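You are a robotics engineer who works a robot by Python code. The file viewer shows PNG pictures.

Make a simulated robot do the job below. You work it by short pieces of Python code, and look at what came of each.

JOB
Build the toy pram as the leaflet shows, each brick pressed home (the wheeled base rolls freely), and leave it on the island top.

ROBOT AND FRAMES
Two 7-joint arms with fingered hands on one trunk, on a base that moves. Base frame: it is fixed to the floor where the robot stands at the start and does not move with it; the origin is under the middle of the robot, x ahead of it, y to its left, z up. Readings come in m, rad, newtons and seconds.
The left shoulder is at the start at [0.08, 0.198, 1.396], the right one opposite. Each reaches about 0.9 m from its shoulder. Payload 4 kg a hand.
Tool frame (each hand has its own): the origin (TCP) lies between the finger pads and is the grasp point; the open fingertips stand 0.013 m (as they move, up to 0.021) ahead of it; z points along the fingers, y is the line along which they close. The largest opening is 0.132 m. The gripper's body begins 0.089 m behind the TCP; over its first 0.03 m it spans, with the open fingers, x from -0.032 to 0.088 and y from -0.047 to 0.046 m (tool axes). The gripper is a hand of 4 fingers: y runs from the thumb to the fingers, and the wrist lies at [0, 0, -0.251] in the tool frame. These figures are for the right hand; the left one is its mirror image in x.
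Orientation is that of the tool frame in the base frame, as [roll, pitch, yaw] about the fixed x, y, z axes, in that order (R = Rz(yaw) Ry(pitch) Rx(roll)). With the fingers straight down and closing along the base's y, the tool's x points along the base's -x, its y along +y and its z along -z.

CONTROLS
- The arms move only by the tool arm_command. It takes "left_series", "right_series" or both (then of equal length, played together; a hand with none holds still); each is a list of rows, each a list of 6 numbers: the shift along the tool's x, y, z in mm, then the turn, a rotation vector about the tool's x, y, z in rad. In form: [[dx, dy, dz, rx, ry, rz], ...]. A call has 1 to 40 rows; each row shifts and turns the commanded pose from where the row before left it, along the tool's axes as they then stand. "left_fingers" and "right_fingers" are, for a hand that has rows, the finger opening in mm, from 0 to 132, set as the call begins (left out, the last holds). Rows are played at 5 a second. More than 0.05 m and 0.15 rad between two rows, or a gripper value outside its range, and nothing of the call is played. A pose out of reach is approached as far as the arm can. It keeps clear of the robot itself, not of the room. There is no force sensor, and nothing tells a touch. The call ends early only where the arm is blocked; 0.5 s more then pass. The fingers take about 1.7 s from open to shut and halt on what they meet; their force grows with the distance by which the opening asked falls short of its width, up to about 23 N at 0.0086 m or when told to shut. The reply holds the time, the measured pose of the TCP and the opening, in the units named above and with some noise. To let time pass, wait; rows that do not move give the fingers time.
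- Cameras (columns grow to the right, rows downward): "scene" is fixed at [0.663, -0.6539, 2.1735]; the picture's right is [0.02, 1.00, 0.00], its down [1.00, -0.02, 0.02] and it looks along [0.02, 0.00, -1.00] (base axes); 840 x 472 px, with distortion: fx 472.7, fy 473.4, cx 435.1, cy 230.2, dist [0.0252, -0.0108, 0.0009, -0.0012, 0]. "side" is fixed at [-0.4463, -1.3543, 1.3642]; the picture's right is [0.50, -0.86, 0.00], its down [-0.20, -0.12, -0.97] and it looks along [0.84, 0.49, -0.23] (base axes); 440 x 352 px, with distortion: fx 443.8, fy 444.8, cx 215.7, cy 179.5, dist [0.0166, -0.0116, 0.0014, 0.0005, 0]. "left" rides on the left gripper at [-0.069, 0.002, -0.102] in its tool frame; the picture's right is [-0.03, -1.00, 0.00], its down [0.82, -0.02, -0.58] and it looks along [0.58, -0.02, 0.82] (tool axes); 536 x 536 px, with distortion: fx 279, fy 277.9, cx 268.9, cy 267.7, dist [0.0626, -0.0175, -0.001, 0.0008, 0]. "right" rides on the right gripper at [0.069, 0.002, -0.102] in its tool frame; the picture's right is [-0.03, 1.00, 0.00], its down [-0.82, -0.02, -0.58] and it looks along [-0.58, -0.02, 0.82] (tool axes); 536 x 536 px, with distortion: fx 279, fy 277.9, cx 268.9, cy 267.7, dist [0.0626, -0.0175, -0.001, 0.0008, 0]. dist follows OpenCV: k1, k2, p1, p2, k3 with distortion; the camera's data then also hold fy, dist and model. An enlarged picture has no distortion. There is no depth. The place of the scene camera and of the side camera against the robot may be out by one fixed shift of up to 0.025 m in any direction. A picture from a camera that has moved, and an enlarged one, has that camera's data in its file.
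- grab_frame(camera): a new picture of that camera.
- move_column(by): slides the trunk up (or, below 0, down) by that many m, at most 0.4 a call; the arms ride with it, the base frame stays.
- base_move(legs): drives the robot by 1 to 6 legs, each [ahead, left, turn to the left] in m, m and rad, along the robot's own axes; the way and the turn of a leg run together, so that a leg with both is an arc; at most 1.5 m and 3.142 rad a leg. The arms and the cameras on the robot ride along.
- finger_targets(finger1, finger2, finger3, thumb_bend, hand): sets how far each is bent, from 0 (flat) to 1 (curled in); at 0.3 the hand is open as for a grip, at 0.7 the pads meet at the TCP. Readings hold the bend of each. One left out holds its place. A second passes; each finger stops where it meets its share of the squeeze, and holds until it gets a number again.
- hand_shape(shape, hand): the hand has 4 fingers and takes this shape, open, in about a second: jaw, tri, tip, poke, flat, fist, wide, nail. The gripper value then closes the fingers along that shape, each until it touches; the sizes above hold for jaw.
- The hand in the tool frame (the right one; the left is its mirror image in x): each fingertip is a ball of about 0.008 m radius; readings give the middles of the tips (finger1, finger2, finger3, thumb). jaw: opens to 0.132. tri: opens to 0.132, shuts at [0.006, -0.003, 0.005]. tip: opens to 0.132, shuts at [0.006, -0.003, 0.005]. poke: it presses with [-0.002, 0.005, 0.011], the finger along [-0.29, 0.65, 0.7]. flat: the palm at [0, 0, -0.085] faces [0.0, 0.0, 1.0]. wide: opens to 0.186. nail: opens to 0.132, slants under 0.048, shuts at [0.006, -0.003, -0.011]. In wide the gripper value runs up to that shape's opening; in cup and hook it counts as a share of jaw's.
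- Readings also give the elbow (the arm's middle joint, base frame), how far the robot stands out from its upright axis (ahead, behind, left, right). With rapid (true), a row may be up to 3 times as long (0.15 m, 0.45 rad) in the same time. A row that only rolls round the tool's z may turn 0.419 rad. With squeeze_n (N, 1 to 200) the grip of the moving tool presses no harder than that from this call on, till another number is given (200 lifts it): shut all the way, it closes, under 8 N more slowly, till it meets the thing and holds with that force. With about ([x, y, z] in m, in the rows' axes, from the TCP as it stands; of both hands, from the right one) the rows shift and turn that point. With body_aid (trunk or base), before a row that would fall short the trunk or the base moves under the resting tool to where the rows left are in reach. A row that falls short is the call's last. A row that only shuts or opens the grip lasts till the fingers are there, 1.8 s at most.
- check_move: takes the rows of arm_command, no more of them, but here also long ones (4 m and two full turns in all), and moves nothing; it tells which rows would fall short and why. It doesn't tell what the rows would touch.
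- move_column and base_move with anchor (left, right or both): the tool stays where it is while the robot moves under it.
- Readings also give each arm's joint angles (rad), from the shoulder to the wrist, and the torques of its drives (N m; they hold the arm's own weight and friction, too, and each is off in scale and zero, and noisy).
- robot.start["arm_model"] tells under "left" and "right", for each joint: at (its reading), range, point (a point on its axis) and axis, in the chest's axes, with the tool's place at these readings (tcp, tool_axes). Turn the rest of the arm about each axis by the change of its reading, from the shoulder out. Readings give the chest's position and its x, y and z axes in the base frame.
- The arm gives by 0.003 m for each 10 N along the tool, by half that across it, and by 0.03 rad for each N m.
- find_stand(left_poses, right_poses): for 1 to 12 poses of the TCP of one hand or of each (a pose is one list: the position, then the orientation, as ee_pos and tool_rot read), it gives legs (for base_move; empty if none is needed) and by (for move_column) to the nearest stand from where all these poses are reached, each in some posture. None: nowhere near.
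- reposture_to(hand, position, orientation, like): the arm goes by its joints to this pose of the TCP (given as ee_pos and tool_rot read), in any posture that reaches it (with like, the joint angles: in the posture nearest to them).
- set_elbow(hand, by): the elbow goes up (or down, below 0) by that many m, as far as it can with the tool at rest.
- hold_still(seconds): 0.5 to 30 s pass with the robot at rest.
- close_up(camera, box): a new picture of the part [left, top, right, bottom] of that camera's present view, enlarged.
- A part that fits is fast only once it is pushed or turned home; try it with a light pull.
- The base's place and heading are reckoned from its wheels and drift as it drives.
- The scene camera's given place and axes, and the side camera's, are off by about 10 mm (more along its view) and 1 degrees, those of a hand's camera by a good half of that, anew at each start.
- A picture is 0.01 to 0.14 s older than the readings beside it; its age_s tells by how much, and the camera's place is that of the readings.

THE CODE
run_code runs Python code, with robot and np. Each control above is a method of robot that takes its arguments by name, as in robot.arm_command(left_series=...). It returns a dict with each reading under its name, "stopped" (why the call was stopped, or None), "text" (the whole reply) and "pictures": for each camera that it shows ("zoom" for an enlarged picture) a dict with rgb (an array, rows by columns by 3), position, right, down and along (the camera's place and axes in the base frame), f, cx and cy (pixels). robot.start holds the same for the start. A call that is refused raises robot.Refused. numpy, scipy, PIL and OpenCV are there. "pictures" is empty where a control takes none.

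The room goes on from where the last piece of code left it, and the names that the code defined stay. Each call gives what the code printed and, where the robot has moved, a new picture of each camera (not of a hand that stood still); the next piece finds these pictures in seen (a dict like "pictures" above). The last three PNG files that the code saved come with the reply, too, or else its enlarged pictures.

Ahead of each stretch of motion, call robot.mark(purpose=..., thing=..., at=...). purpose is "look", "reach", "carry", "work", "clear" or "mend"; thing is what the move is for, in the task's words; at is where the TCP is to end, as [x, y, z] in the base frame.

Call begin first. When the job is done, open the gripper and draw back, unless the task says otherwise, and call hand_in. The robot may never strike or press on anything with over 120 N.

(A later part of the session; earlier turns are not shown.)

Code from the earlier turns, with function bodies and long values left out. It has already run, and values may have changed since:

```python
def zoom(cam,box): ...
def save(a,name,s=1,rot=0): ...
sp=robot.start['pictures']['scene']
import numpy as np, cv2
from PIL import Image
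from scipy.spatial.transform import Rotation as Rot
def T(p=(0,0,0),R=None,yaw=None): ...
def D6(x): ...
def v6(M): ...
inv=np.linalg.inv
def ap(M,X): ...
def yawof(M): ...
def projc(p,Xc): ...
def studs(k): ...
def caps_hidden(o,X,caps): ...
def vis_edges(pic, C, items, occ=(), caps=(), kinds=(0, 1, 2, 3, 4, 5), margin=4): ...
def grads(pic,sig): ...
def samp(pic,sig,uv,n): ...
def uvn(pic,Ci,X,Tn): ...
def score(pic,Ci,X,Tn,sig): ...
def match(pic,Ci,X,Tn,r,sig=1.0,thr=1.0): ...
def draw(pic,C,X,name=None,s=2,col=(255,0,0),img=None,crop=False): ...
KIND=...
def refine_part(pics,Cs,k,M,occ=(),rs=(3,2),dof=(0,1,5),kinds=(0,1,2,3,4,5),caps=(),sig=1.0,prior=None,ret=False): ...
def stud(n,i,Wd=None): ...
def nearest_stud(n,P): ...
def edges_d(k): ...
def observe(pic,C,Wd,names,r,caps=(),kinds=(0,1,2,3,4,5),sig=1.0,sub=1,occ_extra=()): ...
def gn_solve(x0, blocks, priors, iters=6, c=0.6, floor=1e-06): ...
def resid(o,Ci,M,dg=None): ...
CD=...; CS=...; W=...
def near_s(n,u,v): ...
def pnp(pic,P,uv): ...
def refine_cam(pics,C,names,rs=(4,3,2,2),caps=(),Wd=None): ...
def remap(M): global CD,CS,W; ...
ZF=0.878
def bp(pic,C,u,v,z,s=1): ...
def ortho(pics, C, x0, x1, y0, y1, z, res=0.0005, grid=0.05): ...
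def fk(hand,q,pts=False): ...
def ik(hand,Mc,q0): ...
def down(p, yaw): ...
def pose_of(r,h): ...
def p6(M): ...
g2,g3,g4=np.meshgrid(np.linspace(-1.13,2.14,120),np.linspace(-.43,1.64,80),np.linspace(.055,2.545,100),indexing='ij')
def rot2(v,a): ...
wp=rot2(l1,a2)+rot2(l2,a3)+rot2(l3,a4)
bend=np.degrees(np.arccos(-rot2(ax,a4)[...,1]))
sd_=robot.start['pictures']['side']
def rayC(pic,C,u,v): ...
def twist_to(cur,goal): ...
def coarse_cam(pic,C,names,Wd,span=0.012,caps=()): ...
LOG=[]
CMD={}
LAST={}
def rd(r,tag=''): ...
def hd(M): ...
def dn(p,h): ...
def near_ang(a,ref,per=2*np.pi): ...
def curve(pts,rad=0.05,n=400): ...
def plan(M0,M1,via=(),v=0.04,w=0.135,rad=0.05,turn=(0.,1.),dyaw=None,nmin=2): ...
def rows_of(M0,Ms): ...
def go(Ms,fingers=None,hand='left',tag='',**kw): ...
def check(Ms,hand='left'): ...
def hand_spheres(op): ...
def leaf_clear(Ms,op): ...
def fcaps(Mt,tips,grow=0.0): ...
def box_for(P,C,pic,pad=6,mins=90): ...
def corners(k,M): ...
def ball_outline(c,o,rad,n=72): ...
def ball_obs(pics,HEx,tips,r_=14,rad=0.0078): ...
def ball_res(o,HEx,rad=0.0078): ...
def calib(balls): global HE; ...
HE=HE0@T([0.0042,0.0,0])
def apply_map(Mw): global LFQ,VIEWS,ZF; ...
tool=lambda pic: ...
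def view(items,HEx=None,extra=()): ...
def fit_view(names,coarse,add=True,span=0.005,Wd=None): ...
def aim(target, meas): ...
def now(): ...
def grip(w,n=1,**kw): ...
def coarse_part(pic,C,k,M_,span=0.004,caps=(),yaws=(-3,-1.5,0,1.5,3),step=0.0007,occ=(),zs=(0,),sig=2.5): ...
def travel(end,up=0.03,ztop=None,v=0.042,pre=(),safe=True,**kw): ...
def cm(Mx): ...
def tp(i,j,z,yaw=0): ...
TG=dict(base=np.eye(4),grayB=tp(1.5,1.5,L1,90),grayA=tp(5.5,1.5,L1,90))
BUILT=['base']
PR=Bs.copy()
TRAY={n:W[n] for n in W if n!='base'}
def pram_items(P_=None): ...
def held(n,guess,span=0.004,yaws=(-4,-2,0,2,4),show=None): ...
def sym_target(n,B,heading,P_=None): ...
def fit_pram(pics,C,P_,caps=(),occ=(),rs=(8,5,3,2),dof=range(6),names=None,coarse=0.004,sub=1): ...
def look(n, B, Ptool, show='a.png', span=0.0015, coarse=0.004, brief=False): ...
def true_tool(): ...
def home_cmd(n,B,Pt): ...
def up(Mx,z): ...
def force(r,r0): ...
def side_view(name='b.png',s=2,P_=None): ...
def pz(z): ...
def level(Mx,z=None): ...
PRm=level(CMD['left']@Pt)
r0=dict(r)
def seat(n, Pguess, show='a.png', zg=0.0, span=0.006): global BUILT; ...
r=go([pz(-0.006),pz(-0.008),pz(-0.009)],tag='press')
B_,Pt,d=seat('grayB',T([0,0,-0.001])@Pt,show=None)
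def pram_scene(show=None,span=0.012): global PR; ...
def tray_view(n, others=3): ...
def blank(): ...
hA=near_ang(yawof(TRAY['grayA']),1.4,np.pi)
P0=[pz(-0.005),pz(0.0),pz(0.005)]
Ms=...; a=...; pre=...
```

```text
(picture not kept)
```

```python
robot.mark(purpose='clear',thing='grey 2x4 brick',at=[float(v) for v in pz(0.01)[:3,3]])
r=go([pz(-0.005),pz(0.001),pz(0.008)],tag='lift off')
robot.mark(purpose='reach',thing='grey 2x4 brick',at=[*map(float,TRAY['grayA'][:2,3]),ZF+0.022])
pre=cm(dn([*TRAY['grayA'][:2,3],ZF+0.05],hA));a=CMD['left'][:3,3];b=pre[:3,3]
Ms=plan(CMD['left'],pre,[[a[0],a[1],0.975],[0.735,-0.55,0.965],[0.735,-0.42,0.955],[b[0]+.01,b[1],b[2]+0.012]],rad=0.08,turn=(0.06,0.9))
r=go(Ms,fingers=40,tag='pre grayA');print(r['left_joint angles'],r['chest position'],r['left_fingertips'])
TT,pics=tray_view('grayA');ps=pram_scene()
a=zoom('side',box_for(corners(KIND['grayB'],PR@TG['grayB']),CD,sd_,pad=4));save((255*(a['rgb']/255.)**0.6).astype(np.uint8),'b.png',2)
save(pics[0]['rgb'],'a.png',1.3)
```

```text
lift off rows 3 t 50.0 err mm [ 0.4 -1.6 -1.2] open 3.0 stopped None
pre grayA rows 15 t 52.8 err mm [  58.9 -173.4   29.1] open 39.4 stopped stopped in row 10 (left hand): the arm was blocked (arm near the robot's body); the commanded pose is now the measured one
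time_s: 52.8
left_ee_pos: [0.7315, -0.5193, 0.9626]
left_tool_rot: [-3.133, -0.004, -2.33]
left_opening: 0.0394
left_shape: jaw
left_bend: [0.58, 0.58, 0.58, 0.58]
left_fingertips: [[-0.0187, 0.0276, 0.0054], [0.0174, 0.028, 0.0047], [0.0184, -0.0282, 0.0044], [-0.0187, -0.0285, 0.0053]]
left_joint angles: [0.621, -0.698, 1.082, 1.613, 2.058, 2.634, -1.414]
left_joint torques: [0.83, 4.71, 10.23, 8.49, 0.39, -0.16, 0.15]
left_elbow: [0.4663, -0.3924, 1.123]
right_ee_pos: [0.1647, -0.8715, 0.9859]
right_tool_rot: [3.14, -0.001, 2.083]
right_opening: 0.132
right_shape: jaw
right_bend: [0.3, 0.3, 0.3, 0.3]
right_fingertips: [[0.0183, 0.0737, 0.0052], [-0.0182, 0.0734, 0.0047], [-0.018, -0.0738, 0.0047], [0.0184, -0.0743, 0.0053]]
right_joint angles: [0.4, -0.726, 1.18, 1.593, 1.894, 2.812, -0.079]
right_joint torques: [-0.08, 4.79, 10.21, 6.47, -0.04, -0.03, 0.02]
right_elbow: [0.1329, -0.5865, 1.1332]
left joints allow a turn about the tool's z of: [0.175, -4.538]
trunk travel left (down, up): [-0.801, 0.039]
robot x, y, heading: [0.2628, -0.4251, -1.058]
stands out: [0.391, 0.275, 0.454, 0.39]
chest position: [0.265, -0.4251, 1.3924]
chest axes: [[0.4901, -0.8717, -0.0014], [0.8717, 0.4901, 0.0], [0.0007, -0.0012, 1.0]]
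stopped in row 10 (left hand): the arm was blocked (arm near the robot's body); the commanded pose is now the measured one
[0.621, -0.698, 1.082, 1.613, 2.058, 2.634, -1.414] [0.265, -0.4251, 1.3924] [[-0.0187, 0.0276, 0.0054], [0.0174, 0.028, 0.0047], [0.0184, -0.0282, 0.0044], [-0.0187, -0.0285, 0.0053]]
tray view ['grayA', 'teal1', 'white22'] score 0.04 fit 0.72 true-cmd [ 2.3 -5.2  1. ] [0.4 2.5 3.5] part moved [ 0.1 -0.1 30.2]
scene pram: score 0.67 fit 0.23/2105 [ 0.6848 -0.7287  0.9041] 88.45
at 53 s; pictures: scene, left, side, b.png, a.png
```

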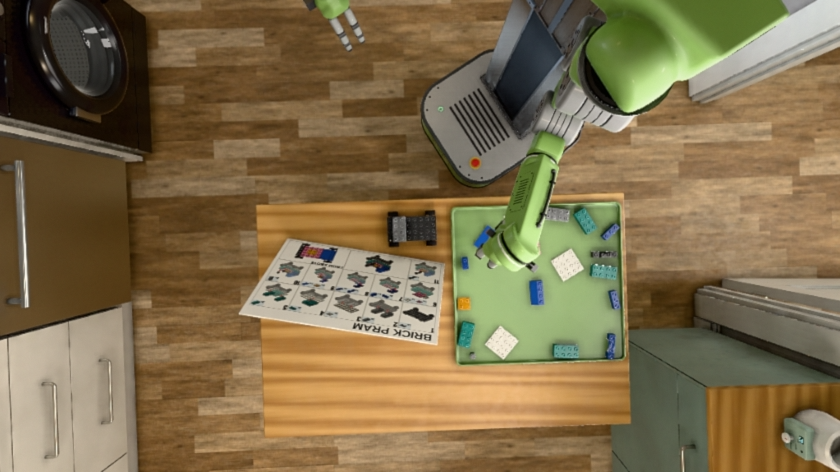

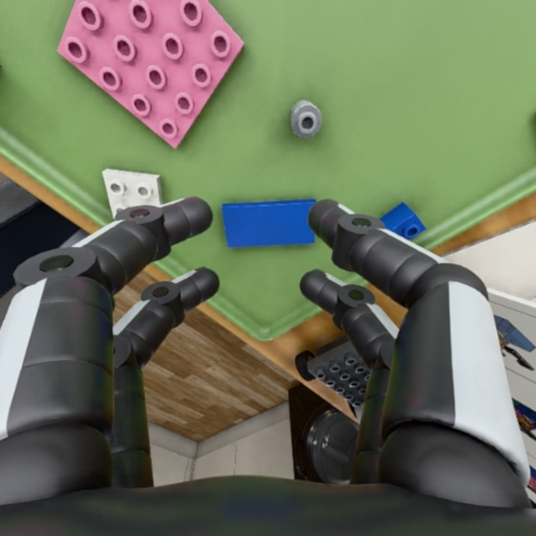

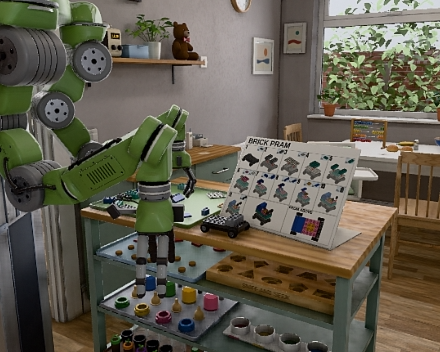

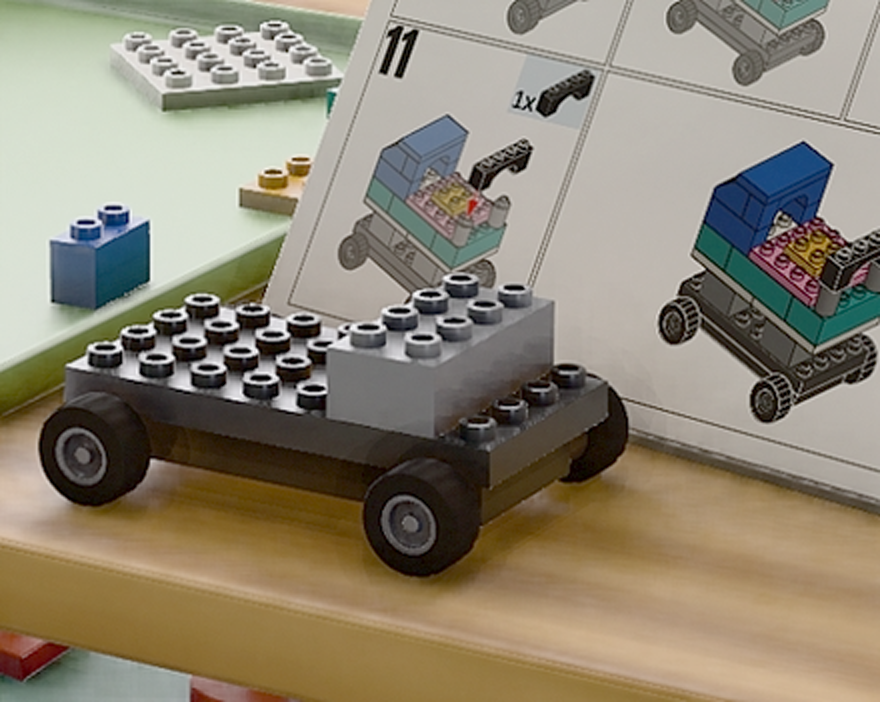

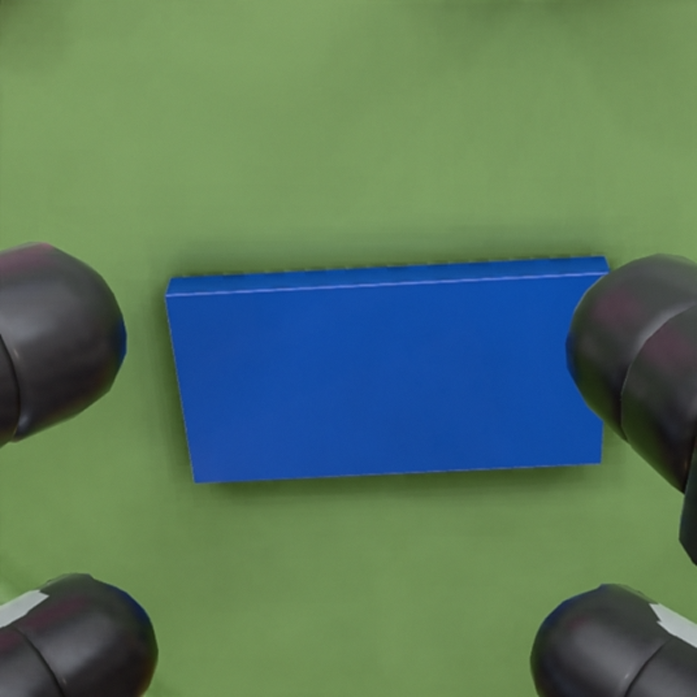

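```python
TRAY['grayA']=W['grayA'].copy()
_go=go
def go(Ms,fingers=None,hand='left',tag='',**kw):
    r=_go(Ms,fingers,hand,tag,**kw)
    if r['stopped'] or 'short' in r['text']:
        print(r['text'][-400:]);raise RuntimeError('stopped')
    return r
CMD['left']=cm(now())
print('dz, d -> (max q2, q3, q4, bend) with bend<114')
for dz in(.15,.2,.24,.28):
    out=[]
    for d_ in(.2,.25,.29,.33):
        m=(np.hypot(wp[...,0]-d_,wp[...,1]+dz)<0.005)&(bend<114)
        if m.any(): i=np.argmax(np.where(m,g2,-9));out.append(tuple(round(float(a.ravel()[i]),2) for a in(g2,g3,g4,bend)))
        else: out.append(None)
    print(dz,out)
for e in LOG[-12:]: print(e[0],e[1]['left_joint angles'],e[1]['chest position'][2])
pre=cm(dn([*TRAY['grayA'][:2,3],ZF+0.05],hA));b=pre[:3,3]
Ms=plan(CMD['left'],pre,[[0.735,-0.42,0.95],[b[0]+.01,b[1],b[2]+0.01]],rad=0.08,v=0.025);print(check(Ms+[up(pre,-0.028)]))
blank()
```

```text
dz, d -> (max q2, q3, q4, bend) with bend<114
0.15 [(-1.08, 1.17, 1.89, 113.83), (-0.97, 1.33, 1.61, 113.28), (-0.83, 1.38, 1.41, 112.63), (-0.64, 1.33, 1.29, 113.44)]
0.2 [(-0.8, 0.72, 2.04, 112.7), (-0.66, 0.8, 1.84, 113.54), (-0.58, 0.91, 1.64, 112.74), (-0.42, 0.85, 1.54, 113.42)]
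0.24 [(-0.2, -0.38, 2.54, 113.1), (-0.25, 0.02, 2.22, 113.74), (-0.28, 0.3, 1.94, 112.83), (-0.06, 0.12, 1.92, 113.47)]
0.28 [(-0.2, -0.43, 2.44, 104.33), (-0.06, -0.43, 2.34, 106.44), (0.08, -0.43, 2.22, 107.11), (0.19, -0.43, 2.12, 107.64)]
hover grayB [0.012, -0.154, 0.941, 1.084, 2.239, 2.395, -1.449] 1.3995
onto studs [0.009, -0.161, 0.911, 1.105, 2.269, 2.347, -1.431] 1.3992
press [0.01, -0.155, 0.899, 1.105, 2.278, 2.335, -1.424] 1.3992
lift, centre [0.009, -0.157, 0.906, 1.105, 2.272, 2.344, -1.428] 1.3991
down [0.007, -0.157, 0.897, 1.107, 2.279, 2.334, -1.421] 1.3992
let go [0.007, -0.18, 0.983, 1.096, 2.21, 2.429, -1.478] 1.3991
press [0.005, -0.166, 0.956, 1.098, 2.229, 2.403, -1.457] 1.4007
ease off [0.012, -0.199, 0.993, 1.108, 2.206, 2.435, -1.487] 1.4007
press [0.016, -0.19, 0.963, 1.117, 2.232, 2.403, -1.466] 1.4005
press [0.016, -0.185, 0.955, 1.121, 2.241, 2.391, -1.459] 1.4007
lift off [0.016, -0.199, 0.99, 1.11, 2.21, 2.431, -1.489] 1.4009
pre grayA [0.621, -0.698, 1.082, 1.613, 2.058, 2.634, -1.414] 1.3924
every row is in reach
left fingertips at the last pose, as now bent (base frame): [[0.647, -0.325, 0.9], [0.64, -0.361, 0.9], [0.695, -0.371, 0.9], [0.702, -0.336, 0.899]]
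at 53 s; pictures: scene, side, n.png
```

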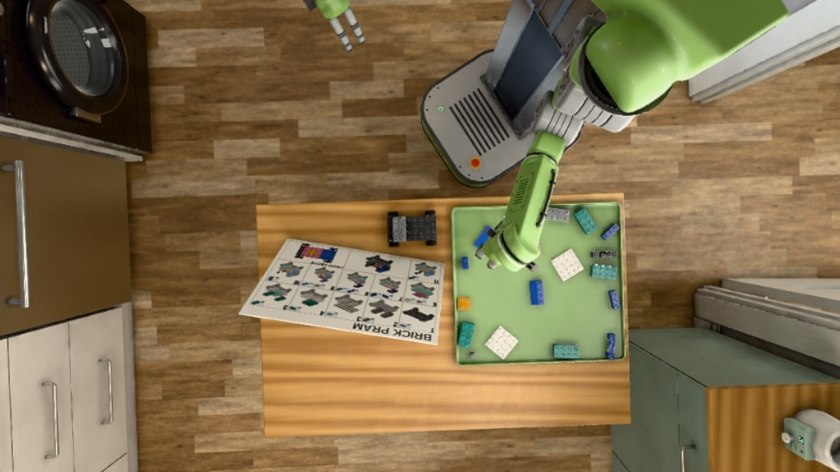

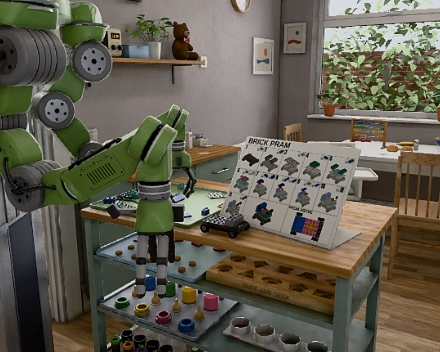

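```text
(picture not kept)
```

```python
r=robot.move_column(by=0.03,anchor='left');rd(r,'column');print(r['stopped'],r['left_joint angles'],r['left_ee_pos'],r['chest position'],r['left_elbow'])
Mx=np.mean([v6(inv(CMD['left'])@cm(now())),v6(inv(CMD['left'])@cm(pose_of(r,'left')))],0);CMD['left']=CMD['left']@D6(Mx)
Ms=plan(CMD['left'],pre,[[0.735,-0.42,0.95],[b[0]+.01,b[1],b[2]+0.01]],rad=0.08,v=0.025);c=check(Ms+[up(pre,-0.028)]);print(c.split('\n')[0])
assert c.startswith('every')
r=go(Ms,tag='pre grayA');print(r['left_joint angles'],r['chest position'],r['left_elbow'])
TT,pics=tray_view('grayA');save(pics[0]['rgb'],'a.png',1.3)
```

```text
None [0.621, -0.677, 1.009, 1.609, 2.159, 2.508, -1.312] [0.7312, -0.5191, 0.9625] [0.2637, -0.4246, 1.4148] [0.4592, -0.3887, 1.1373]
every row is in reach
pre grayA rows 10 t 54.9 err mm [  59.5 -162.7   27.1] open 39.4 stopped stopped in row 3 (left hand): the arm was blocked (arm near the robot's body); the commanded pose is now the measured one
time_s: 54.9
left_ee_pos: [0.7321, -0.5086, 0.9606]
left_tool_rot: [-3.133, -0.005, -2.308]
left_opening: 0.0394
left_shape: jaw
left_bend: [0.58, 0.58, 0.58, 0.58]
left_fingertips: [[-0.0187, 0.0276, 0.0054], [0.0174, 0.028, 0.0047], [0.0184, -0.0282, 0.0044], [-0.0187, -0.0285, 0.0053]]
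left_joint angles: [0.654, -0.7, 1.018, 1.606, 2.185, 2.475, -1.293]
left_joint torques: [0.32, 3.92, 10.88, 9.04, 0.2, -0.04, 0.2]
left_elbow: [0.4551, -0.3898, 1.1401]
right_ee_pos: [0.1637, -0.8706, 1.0167]
right_tool_rot: [3.14, -0.001, 2.083]
right_opening: 0.132
right_shape: jaw
right_bend: [0.3, 0.3, 0.3, 0.3]
right_fingertips: [[0.0183, 0.0737, 0.0052], [-0.0182, 0.0734, 0.0047], [-0.018, -0.0738, 0.0047], [0.0184, -0.0743, 0.0053]]
right_joint angles: [0.401, -0.752, 1.227, 1.569, 1.902, 2.801, -0.07]
right_joint torques: [-0.05, 4.51, 10.26, 6.77, -0.03, -0.04, 0.05]
right_elbow: [0.133, -0.5834, 1.1632]
left joints allow a turn about the tool's z of: [0.0, -4.538]
trunk travel left (down, up): [-0.827, 0.013]
robot x, y, heading: [0.2629, -0.4251, -1.058]
stands out: [0.39, 0.275, 0.458, 0.39]
chest position: [0.2643, -0.4265, 1.4182]
chest axes: [[0.49, -0.8717, -0.001], [0.8717, 0.49, -0.0001], [0.0005, -0.0008, 1.0]]
stopped in row 3 (left hand): the arm was blocked (arm near the robot's body); the commanded pose is now the measured one
of: [0.0, -4.538]
trunk travel left (down, up): [-0.827, 0.013]
robot x, y, heading: [0.2629, -0.4251, -1.058]
stands out: [0.39, 0.275, 0.458, 0.39]
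chest position: [0.2643, -0.4265, 1.4182]
chest axes: [[0.49, -0.8717, -0.001], [0.8717, 0.49, -0.0001], [0.0005, -0.0008, 1.0]]
stopped in row 3 (left hand): the arm was blocked (arm near the robot's body); the commanded pose is now the measured one
Traceback (most recent call last):
  File "code45", line 6, in <module>
    r=go(Ms,tag='pre grayA');print(r['left_joint angles'],r['chest position'],r['left_elbow'])
  File "code44", line 7, in go
    print(r['text'][-400:]);raise RuntimeError('stopped')
                            ^^^^^^^^^^^^^^^^^^^^^^^^^^^^^
RuntimeError: stopped
at 55 s; pictures: scene, right, left, side
```

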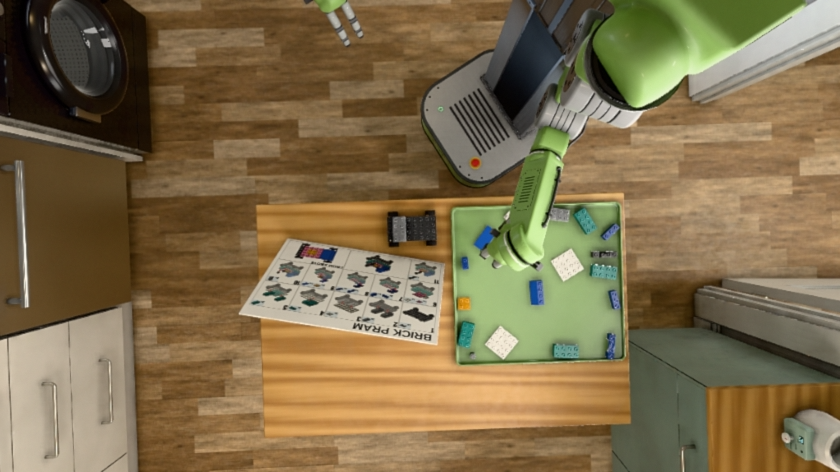

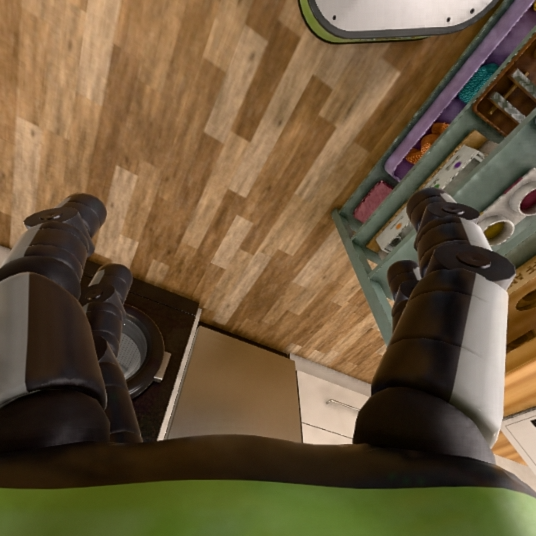

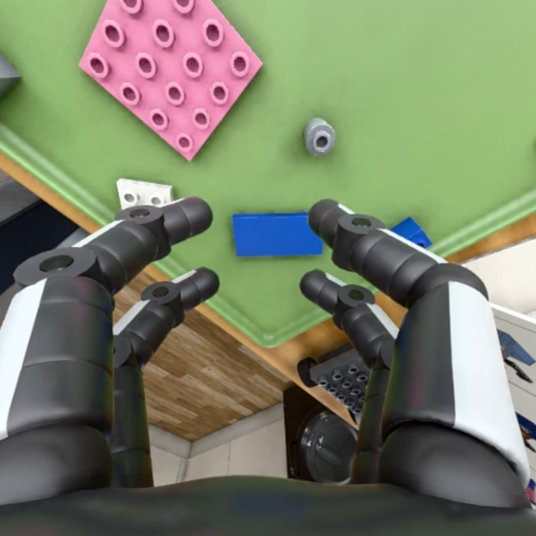

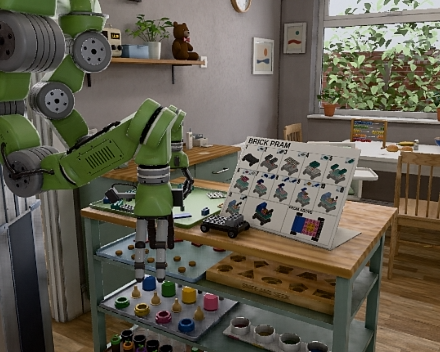

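```python
def chestT(r=None):
    r=r or LAST;A=np.array(r['chest axes']).T;u,s,v=np.linalg.svd(A);return T(r['chest position'],u@v)
def jac(q):
    E=fk('left',q);J=[]
    for i in range(7):
        q2=q.copy();q2[i]+=1e-5;E2=fk('left',q2);J.append(np.r_[E2[:3,3]-E[:3,3],Rot.from_matrix(E2[:3,:3]@E[:3,:3].T).as_rotvec()]/1e-5)
    return E,np.array(J).T
def sim_ik(q,Ms,Ch,Wq=np.ones(7),sub=2):
    q=np.array(q,float);out=[];E0=fk('left',q)
    for Mx in Ms:
        Mc=inv(Ch)@Mx
        for k in range(sub+2):
            E,J=jac(q);e=np.r_[Mc[:3,3]-E[:3,3],Rot.from_matrix(Mc[:3,:3]@E[:3,:3].T).as_rotvec()]/max(1,sub-k)
            q=q+Wq*(J.T@np.linalg.solve((J*Wq)@J.T+1e-8*np.eye(6),e))
        out.append(q.copy())
    return np.array(out)
prev=None
for tag,rr,cmd in LOG[2:]:
    if prev is not None:
        Ma=pose_of(prev,'left');Mb=pose_of(rr,'left')
        if np.linalg.norm(Ma[:3,3]-Mb[:3,3])>0.02:
            qq=sim_ik(prev['left_joint angles'],plan(Ma,Mb),chestT(rr))[-1];print(tag,np.round(qq[1:6],2),np.array(rr['left_joint angles'])[1:6],round(rr['chest position'][2]-prev['chest position'][2],4))
    prev=rr
a=zoom('side',[0,0,160,128]);save(a['rgb'],'a.png',2)
a=zoom('scene',[480,0,760,170]);save(a['rgb'],'b.png',1.2)
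```

```text
pre base [0.23 0.51 1.19 2.15 2.51] [0.152 0.721 1.009 2.231 2.398] 0.0032
down [0.19 0.58 1.01 2.34 2.23] [0.188 0.585 1.009 2.347 2.227] 0.0
carry base [-0.1   0.55  1.41  2.25  2.37] [-0.134  0.616  1.379  2.26   2.356] 0.0103
pre grayB [0.22 0.73 0.78 2.39 2.16] [0.204 0.808 0.703 2.41  2.129] -0.0035
down [0.23 0.71 0.7  2.48 2.01] [0.232 0.707 0.702 2.478 2.007] -0.001
hover grayB [-0.16  0.96  1.06  2.25  2.38] [-0.154  0.941  1.084  2.239  2.395] -0.001
let go [-0.16  0.98  1.08  2.21  2.43] [-0.18   0.983  1.096  2.21   2.429] -0.0001
pre grayA [-0.74  1.15  1.56  2.1   2.58] [-0.698  1.082  1.613  2.058  2.634] -0.0085
at 55 s; pictures: a.png, b.png
```

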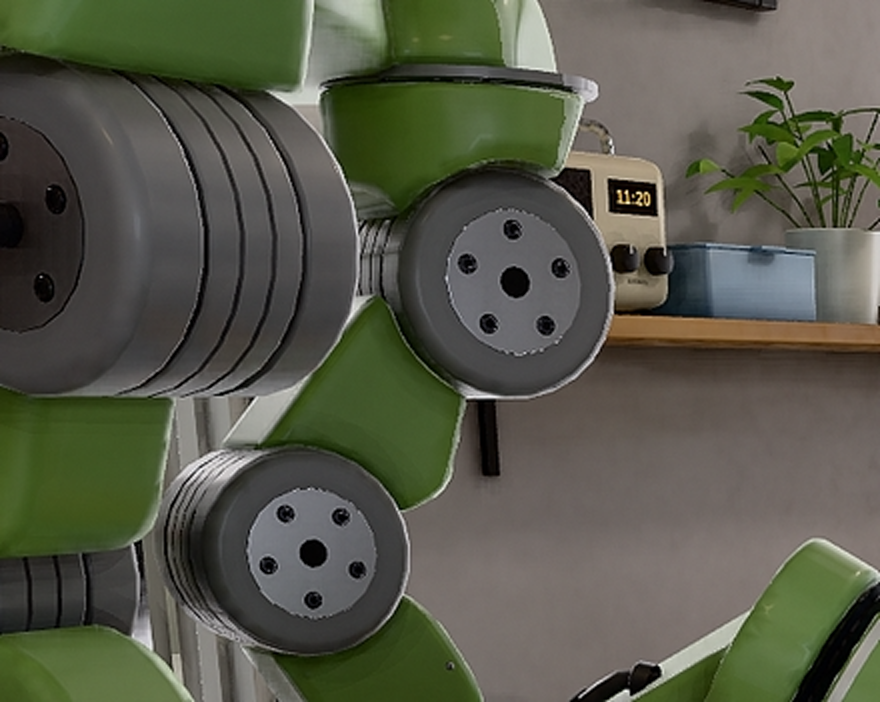

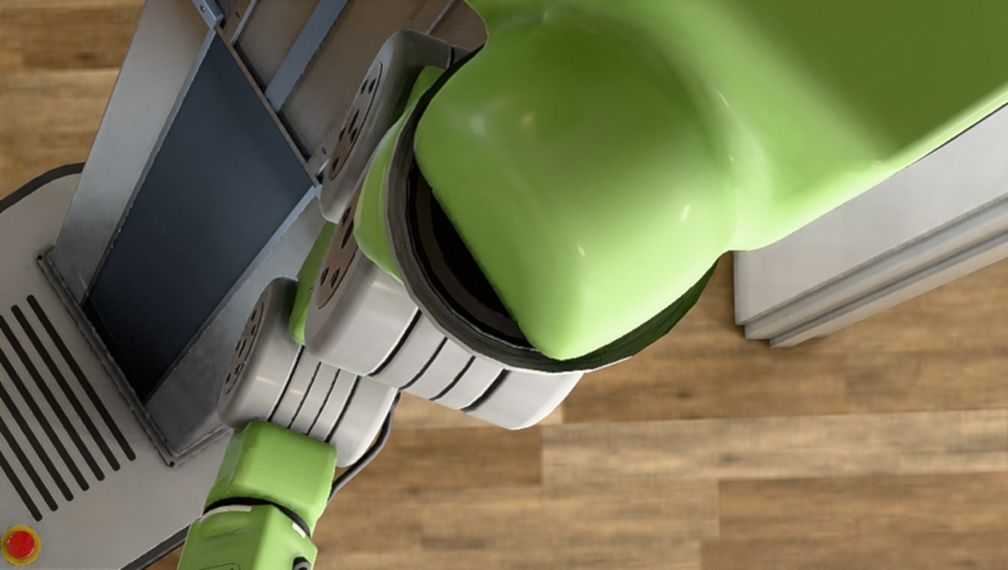

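```python
CMD['left']=cm(now())
def elbow_to(q,dz):
    q=np.array(q,float);E0=fk('left',q);z0=fk('left',q,True)[1][3,2]
    for i in range(400):
        E,J=jac(q);nv=np.linalg.svd(J)[2][-1];dzn=fk('left',q+nv*1e-4,True)[1][3,2]-fk('left',q,True)[1][3,2]
        z=fk('left',q,True)[1][3,2]
        if abs(z-z0)>=abs(dz) or abs(q[5])>2.78: break
        e=np.r_[E0[:3,3]-E[:3,3],Rot.from_matrix(E0[:3,:3]@E[:3,:3].T).as_rotvec()]
        q=q+np.sign(dzn*dz)*nv*0.01+np.linalg.pinv(J)@e
    return q,z-z0
def col_gap(q):
    # plan-view distance from the joint-3 housing to the column's corner region
    Pj=fk('left',q,True)[1];c=Pj[2,:2];u=np.array([np.cos(q[0]),np.sin(q[0])]);w=np.array([-u[1],u[0]])
    P=np.array([c+a*u+b*w for a in np.linspace(-.05,.05,5) for b in np.linspace(-.06,.06,5)])
    return np.hypot(np.maximum(P[:,0]+0.07,0),np.maximum(P[:,1]-0.06,0)).min()
print('gap at blocks',col_gap(np.array(LAST['left_joint angles'])),col_gap(np.array([0.621,-0.698,1.082,1.613,2.058,2.634,-1.414])),'V2',col_gap(np.array([1.131,-0.476,1.356,1.164,1.911,2.794,-2.278])))
Ch=chestT();qn=np.array(LAST['left_joint angles'])
pre=cm(dn([*TRAY['grayA'][:2,3],ZF+0.048],hA));b=pre[:3,3];a=CMD['left'][:3,3]
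for de in(-0.03,-0.045,-0.06):
    q1,got=elbow_to(qn,de)
    Ms=plan(CMD['left'],pre,[[0.73,-0.45,0.938],[0.70,-0.37,0.934]],rad=0.08,v=0.025)+[up(pre,-0.026)]
    Q=sim_ik(q1,Ms,Ch);print(de,round(got,3),np.round(q1,2));print(' q2',np.round(Q[:,1],2));print(' q4',np.round(Q[:,3],2),'\n q6',np.round(Q[:,5],2),'\n gap',np.round([col_gap(q) for q in Q],3))
blank()
```

```text
gap at blocks 0.04399101860855382 0.042537512736832636 V2 0.0628276157769142
-0.03 -0.03 [ 0.65 -0.49  0.67  1.84  1.99  2.72 -1.49]
 q2 [-0.48 -0.49 -0.49 -0.51 -0.53 -0.56 -0.59 -0.62 -0.64 -0.65 -0.6 ]
 q4 [1.85 1.87 1.91 1.94 1.98 2.   2.03 2.07 2.09 2.1  2.08] 
 q6 [2.7  2.67 2.63 2.59 2.57 2.55 2.53 2.51 2.49 2.48 2.34] 
 gap [0.075 0.074 0.073 0.069 0.064 0.055 0.047 0.046 0.049 0.051 0.053]
-0.045 -0.036 [ 0.65 -0.44  0.59  1.9   1.93  2.78 -1.55]
 q2 [-0.43 -0.43 -0.44 -0.45 -0.47 -0.5  -0.52 -0.55 -0.58 -0.58 -0.54]
 q4 [1.9  1.93 1.97 2.01 2.04 2.07 2.1  2.13 2.15 2.16 2.15] 
 q6 [2.76 2.73 2.68 2.64 2.61 2.6  2.58 2.55 2.53 2.52 2.37] 
 gap [0.082 0.082 0.081 0.078 0.072 0.063 0.056 0.053 0.054 0.055 0.058]
-0.06 -0.036 [ 0.65 -0.44  0.59  1.9   1.93  2.78 -1.55]
 q2 [-0.43 -0.43 -0.44 -0.45 -0.47 -0.5  -0.52 -0.55 -0.58 -0.58 -0.54]
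 q4 [1.9  1.93 1.97 2.01 2.04 2.07 2.1  2.13 2.15 2.16 2.15] 
 q6 [2.76 2.73 2.68 2.64 2.61 2.6  2.58 2.55 2.53 2.52 2.37] 
 gap [0.082 0.082 0.081 0.078 0.072 0.063 0.056 0.053 0.054 0.055 0.058]
at 55 s; pictures: n.png
```

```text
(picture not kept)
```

```python
robot.mark(purpose='mend',thing='grey 2x4 brick',at=[0.74,-0.505,0.935])
r=go(plan(CMD['left'],T([0.745,-0.505,0.934],CMD['left'][:3,:3]),v=0.02),tag='sink')
r=robot.set_elbow(hand='left',by=-0.055);rd(r,'elbow');print(r['stopped'],r['left_joint angles'],r['left_ee_pos'],r['chest position'],r['left_elbow'])
print(v6(inv(CMD['left'])@cm(now())))
Ms=plan(CMD['left'],pre,[[0.73,-0.43,0.934],[0.70,-0.37,0.934]],rad=0.08,v=0.03)
Q=sim_ik(r['left_joint angles'],Ms+[up(pre,-0.026)],chestT());print(' q2',np.round(Q[:,1],2));print(' q4',np.round(Q[:,3],2),'\n q6',np.round(Q[:,5],2),'\n gap',np.round([col_gap(q) for q in Q],3))
print(check(Ms+[up(pre,-0.026)]).split('\n')[0]);blank()
```

```text
sink rows 3 t 55.9 err mm [-0.5 -2.1  0. ] open 39.4 stopped None
stopped (right hand): the arm was blocked (arm near the robot's body); the commanded pose is now the measured one [0.677, -0.62, 0.915, 1.573, 2.262, 2.368, -1.239] [0.7442, -0.507, 0.9342] [0.2643, -0.4263, 1.4183] [0.4622, -0.3922, 1.132]
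[-0.001  -0.0002  0.0015 -0.0013  0.0003 -0.001 ]
 q2 [-0.63 -0.66 -0.71 -0.76 -0.81 -0.86 -0.89 -0.9  -0.86]
 q4 [1.58 1.61 1.66 1.7  1.75 1.8  1.83 1.85 1.82] 
 q6 [2.36 2.36 2.35 2.34 2.33 2.31 2.29 2.28 2.18] 
 gap [0.054 0.049 0.042 0.035 0.021 0.029 0.038 0.042 0.043]
every row is in reach
at 57 s; pictures: scene, left, side, n.png
```

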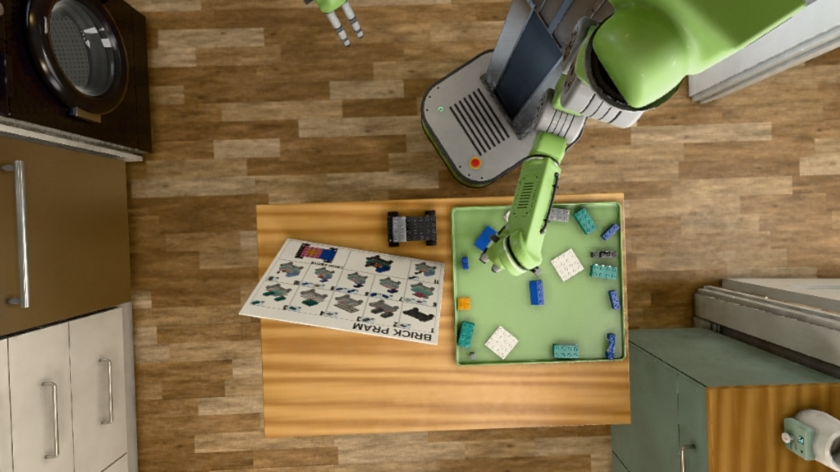

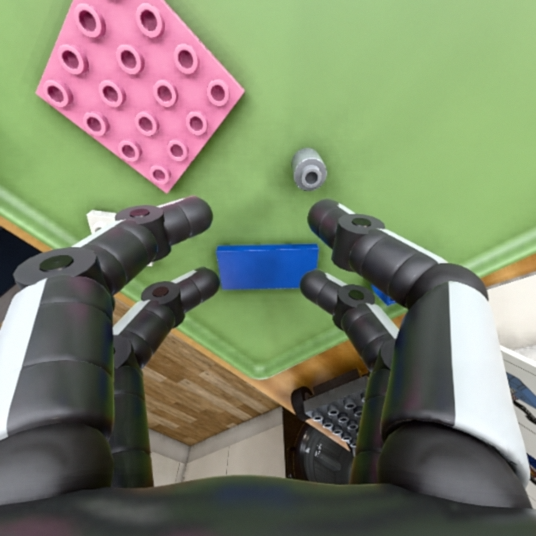

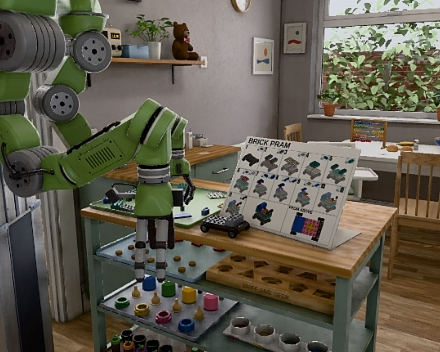

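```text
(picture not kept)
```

```python
print(r['right_joint angles'],r['right_ee_pos'],r['right_tool_rot'])
CMD['right']=pose_of(r,'right')
goalR=T([0.31,-0.775,1.0],Rot.from_euler('z',0.5).as_matrix()@CMD['right'][:3,:3])
MsR=plan(CMD['right'],goalR,[[0.25,-0.85,1.005]],rad=0.1,v=0.035);print(check(MsR,'right').split('\n')[0])
robot.mark(purpose='mend',thing='right arm clear of the trunk',at=[0.31,-0.775,1.0])
r=go(MsR,hand='right',tag='right arm');print(r['right_joint angles'],r['left_joint angles'])
robot.mark(purpose='reach',thing='grey 2x4 brick',at=[*map(float,TRAY['grayA'][:2,3]),ZF+0.022])
r=robot.set_elbow(hand='left',by=-0.05);rd(r,'elbow');print(r['stopped'],r['left_joint angles'],r['left_ee_pos'],r['chest position'],r['left_elbow'])
print(v6(inv(CMD['left'])@cm(now())))
Q=sim_ik(r['left_joint angles'],Ms+[up(pre,-0.026)],chestT());print(' q2',np.round(Q[:,1],2));print(' q4',np.round(Q[:,3],2),'\n q6',np.round(Q[:,5],2),'\n gap',np.round([col_gap(q) for q in Q],3))
print(check(Ms+[up(pre,-0.026)]).split('\n')[0]);blank()
```

```text
[0.401, -0.75, 1.225, 1.569, 1.902, 2.801, -0.07] [0.1637, -0.8705, 1.0168] [3.14, -0.001, 2.083]
right hand would fall short: row 4, 5, 6, 7, 8 (row 4: the arm would meet the robot's body; short by 0.031 m and 0.087 rad; another posture of the arm reaches the last pose; with body_aid the robot looks for a place from which the rows are in reach)
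right arm rows 8 t 57.6 err mm [-135.1  -93.2   15.5] open 132.0 stopped stopped in row 3 (right hand): the arm was blocked (arm near the robot's body); the commanded pose is now the measured one
time_s: 57.6
left_ee_pos: [0.744, -0.507, 0.9344]
left_tool_rot: [-3.131, -0.005, -2.308]
left_opening: 0.0394
left_shape: jaw
left_bend: [0.58, 0.58, 0.58, 0.58]
left_fingertips: [[-0.0187, 0.0276, 0.0054], [0.0174, 0.028, 0.0047], [0.0184, -0.0282, 0.0044], [-0.0187, -0.0285, 0.0053]]
left_joint angles: [0.677, -0.62, 0.915, 1.574, 2.262, 2.368, -1.239]
left_joint torques: [-0.4, 4.88, 10.93, 8.8, 0.25, -0.16, 0.23]
left_elbow: [0.4622, -0.3922, 1.132]
right_ee_pos: [0.1749, -0.8682, 1.0155]
right_tool_rot: [-3.141, -0.003, 2.117]
right_opening: 0.132
right_shape: jaw
right_bend: [0.3, 0.3, 0.3, 0.3]
right_fingertips: [[0.0183, 0.0737, 0.0052], [-0.0182, 0.0734, 0.0047], [-0.018, -0.0738, 0.0047], [0.0184, -0.0743, 0.0053]]
right_joint angles: [0.354, -0.749, 1.213, 1.578, 1.899, 2.803, -0.058]
right_joint torques: [-0.15, 4.71, 10.38, 6.45, -0.06, -0.04, 0.12]
right_elbow: [0.1303, -0.5834, 1.162]
right joints allow a turn about the tool's z of: [2.967, 0.0]
trunk travel left (down, up): [-0.827, 0.013]
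robot x, y, heading: [0.2629, -0.4251, -1.058]
stands out: [0.392, 0.275, 0.47, 0.379]
chest position: [0.264, -0.4264, 1.4182]
chest axes: [[0.49, -0.8717, -0.0008], [0.8717, 0.49, 0.0001], [0.0003, -0.0007, 1.0]]
stopped in row 3 (right hand): the arm was blocked (arm near the robot's body); the commanded pose is now the measured one
of: [2.967, 0.0]
trunk travel left (down, up): [-0.827, 0.013]
robot x, y, heading: [0.2629, -0.4251, -1.058]
stands out: [0.392, 0.275, 0.47, 0.379]
chest position: [0.264, -0.4264, 1.4182]
chest axes: [[0.49, -0.8717, -0.0008], [0.8717, 0.49, 0.0001], [0.0003, -0.0007, 1.0]]
stopped in row 3 (right hand): the arm was blocked (arm near the robot's body); the commanded pose is now the measured one
Traceback (most recent call last):
  File "code49", line 7, in <module>
    r=go(MsR,hand='right',tag='right arm');print(r['right_joint angles'],r['left_joint angles'])
  File "code44", line 7, in go
    print(r['text'][-400:]);raise RuntimeError('stopped')
                            ^^^^^^^^^^^^^^^^^^^^^^^^^^^^^
RuntimeError: stopped
at 58 s; pictures: scene, right, side
```

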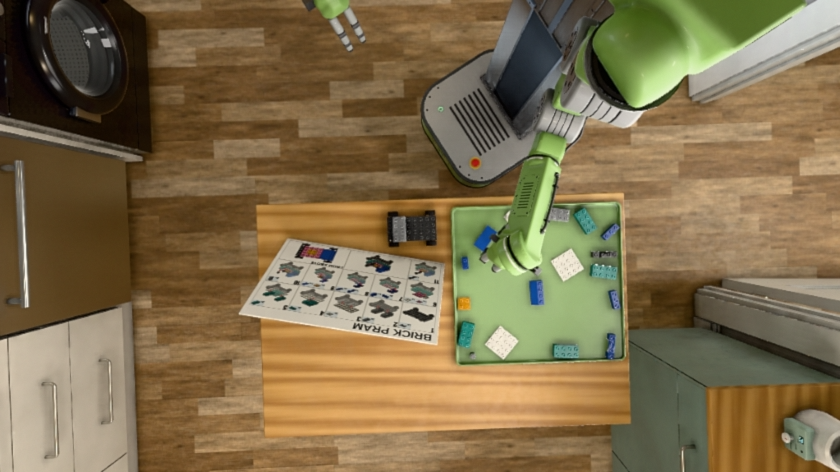

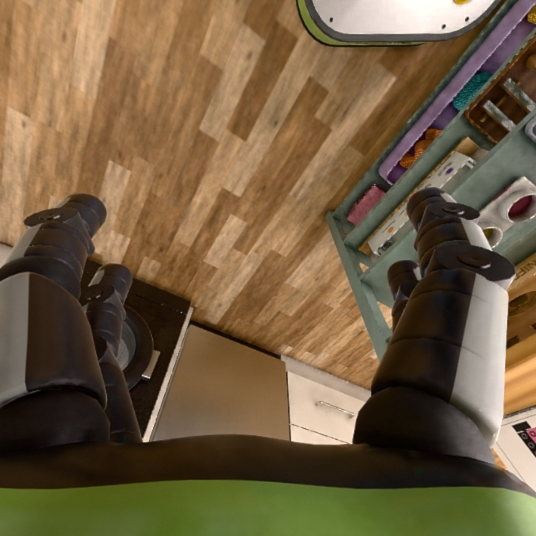

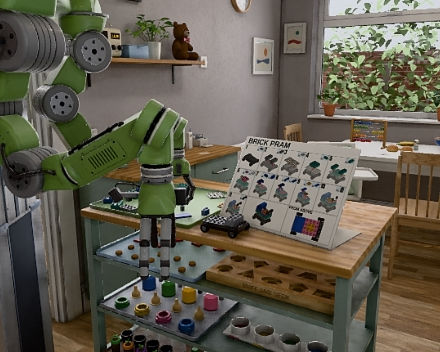

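```python
def safe_go(Ms,fingers=None,hand='left',tag='',**kw):
    c=check(Ms,hand)
    if not c.startswith('every'): print(c);raise RuntimeError('not in reach')
    return go(Ms,fingers,hand,tag,**kw)
CMD['right']=pose_of(LAST,'right')
MsR=plan(CMD['right'],T([0.012,-0.01,-0.075])@CMD['right'],v=0.03)
robot.mark(purpose='mend',thing='right arm clear of the trunk',at=[float(v) for v in MsR[-1][:3,3]])
r=safe_go(MsR,hand='right',tag='right arm');print(r['right_joint angles'],r['left_joint angles'])
robot.mark(purpose='reach',thing='grey 2x4 brick',at=[*map(float,TRAY['grayA'][:2,3]),ZF+0.022])
r=robot.set_elbow(hand='left',by=-0.05);rd(r,'elbow');print(r['stopped'],r['left_joint angles'],r['left_ee_pos'],r['chest position'],r['left_elbow'])
print(v6(inv(CMD['left'])@cm(now())))
Q=sim_ik(r['left_joint angles'],Ms+[up(pre,-0.026)],chestT());print(' q2',np.round(Q[:,1],2));print(' q4',np.round(Q[:,3],2),'\n q6',np.round(Q[:,5],2))
print(check(Ms+[up(pre,-0.026)]).split('\n')[0]);blank()
```

```text
right arm rows 5 t 59.3 err mm [ 0.9 -0.3  0.3] open 132.0 stopped None
[0.316, -0.59, 0.902, 1.585, 2.199, 2.443, 0.279] [0.677, -0.621, 0.916, 1.574, 2.26, 2.37, -1.241]
None [0.677, -0.55, 0.819, 1.688, 2.131, 2.545, -1.37] [0.7441, -0.507, 0.9344] [0.2651, -0.4246, 1.3998] [0.4671, -0.3941, 1.1074]
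[-0.0009 -0.0001  0.0014 -0.0007 -0.0001 -0.0009]
 q2 [-0.56 -0.59 -0.64 -0.69 -0.73 -0.78 -0.81 -0.82 -0.77]
 q4 [1.69 1.73 1.77 1.82 1.87 1.92 1.96 1.97 1.97] 
 q6 [2.54 2.54 2.53 2.53 2.51 2.49 2.47 2.46 2.34]
every row is in reach
at 61 s; pictures: scene, right, side, n.png
```

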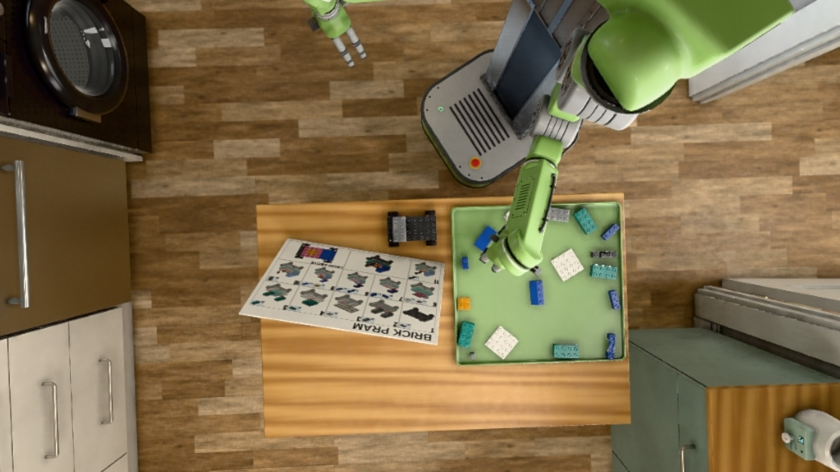

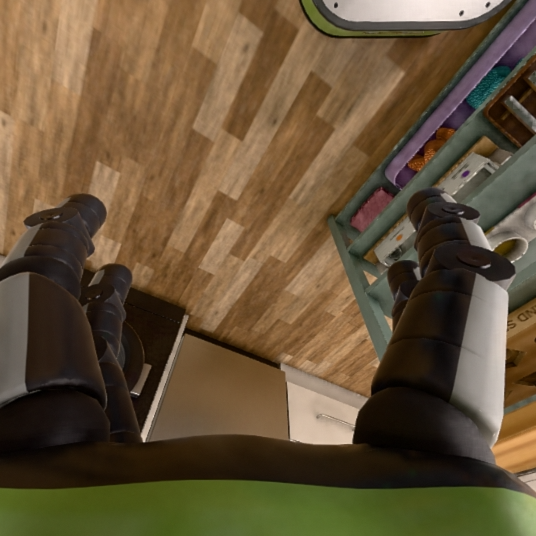

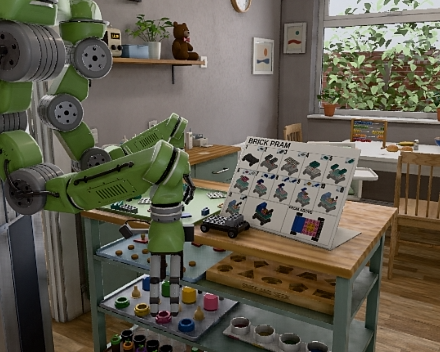

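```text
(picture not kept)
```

```python
def step_base(dx,dy=0.0,anchor=None):
    p0=np.array(LAST['robot x, y, heading']);c,s=np.cos(p0[2]),np.sin(p0[2]);leg=[float(c*dx+s*dy),float(-s*dx+c*dy),0.0]
    r=robot.base_move(legs=[leg],**({'anchor':anchor} if anchor else {}));rd(r,'base');p1=np.array(r['robot x, y, heading']);print('base',r['stopped'],p1,r['time_s'])
    Mv=T([p1[0],p1[1],0],yaw=p1[2])@inv(T([p0[0],p0[1],0],yaw=p0[2]))
    if not anchor: CMD['left']=Mv@CMD['left']
    CMD['right']=Mv@CMD['right'];print(' cmd vs readings',np.round(v6(inv(true_tool())@now())*1000,1),np.round(v6(inv(true_tool())@pose_of(r,'left'))*1000,1));return r
def register(n,span=0.009):
    # after a base move: shift the map so that it agrees with the commanded pose
    global PR,TRAY
    f=robot.grab_frame(camera='left')['pictures']['left'];Tt=true_tool();C=Tt@HE;caps=fcaps(Tt,LAST['left_fingertips'])
    p=zoom('left',box_for(corners(KIND[n],TRAY[n]),C,f,pad=30))
    s_,B=coarse_part(p,C,KIND[n],TRAY[n],span,caps,(-1.5,0,1.5),0.0008,zs=(-.0015,0,.0015));print('register',round(s_,2),B[:3,3]-TRAY[n][:3,3])
    shift_map(T(B[:3,3]-TRAY[n][:3,3]))
    TT,pics=tray_view(n,4);a=near_ang(hd(Tt)-hd(TT),0);Mw=T(Tt[:3,3],yaw=a)@T(-TT[:3,3]);shift_map(Mw);return Mw@TT,pics
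def shift_map(Mw):
    global PR,TRAY
    apply_map(Mw);PR=Mw@PR;TRAY={k:Mw@v for k,v in TRAY.items()}
CMD['left']=CMD['left']@D6(0.5*v6(inv(true_tool())@now()))
r=step_base(-0.105)
pre=cm(dn([*TRAY['grayA'][:2,3],ZF+0.05],hA))
Ms=plan(CMD['left'],pre,[[0.675,-0.44,0.937]],rad=0.08,v=0.035)
Q=sim_ik(r['left_joint angles'],Ms,chestT());print(' q2',np.round(Q[:,1],2));assert Q[:,1].min()>-0.63
r=safe_go(Ms,tag='pre grayA');print(r['left_joint angles'])
TT,pics=register('grayA');ps=pram_scene();save(pics[0]['rgb'],'a.png',1.3)
```

```text
base None [ 0.1611 -0.4224 -1.059 ] 62.3
 cmd vs readings [ 5.8  4.5 -2.3  1.2 -0.4  1.3] [ 6.2  4.7 -2.5  2.1 -0.4 -0.5]
 q2 [-0.52 -0.51 -0.5  -0.49 -0.48 -0.47 -0.47]
pre grayA rows 7 t 64.4 err mm [-6.  -4.   0.3] open 39.4 stopped None
[1.216, -0.513, 0.822, 1.63, 2.143, 2.52, -1.337]
register 0.63 [0.003  0.0017 0.    ]
tray view ['grayA', 'teal1', 'white22'] score 0.64 fit 0.34 true-cmd [-0.9 -1.   0.2] [ 0.2 -0.1 -0.2] part moved [-0.   0.   0.6]
scene pram: score 0.69 fit 0.21/2114 [ 0.6877 -0.7276  0.9039] 88.43
at 64 s; pictures: scene, right, left, side, a.png
```

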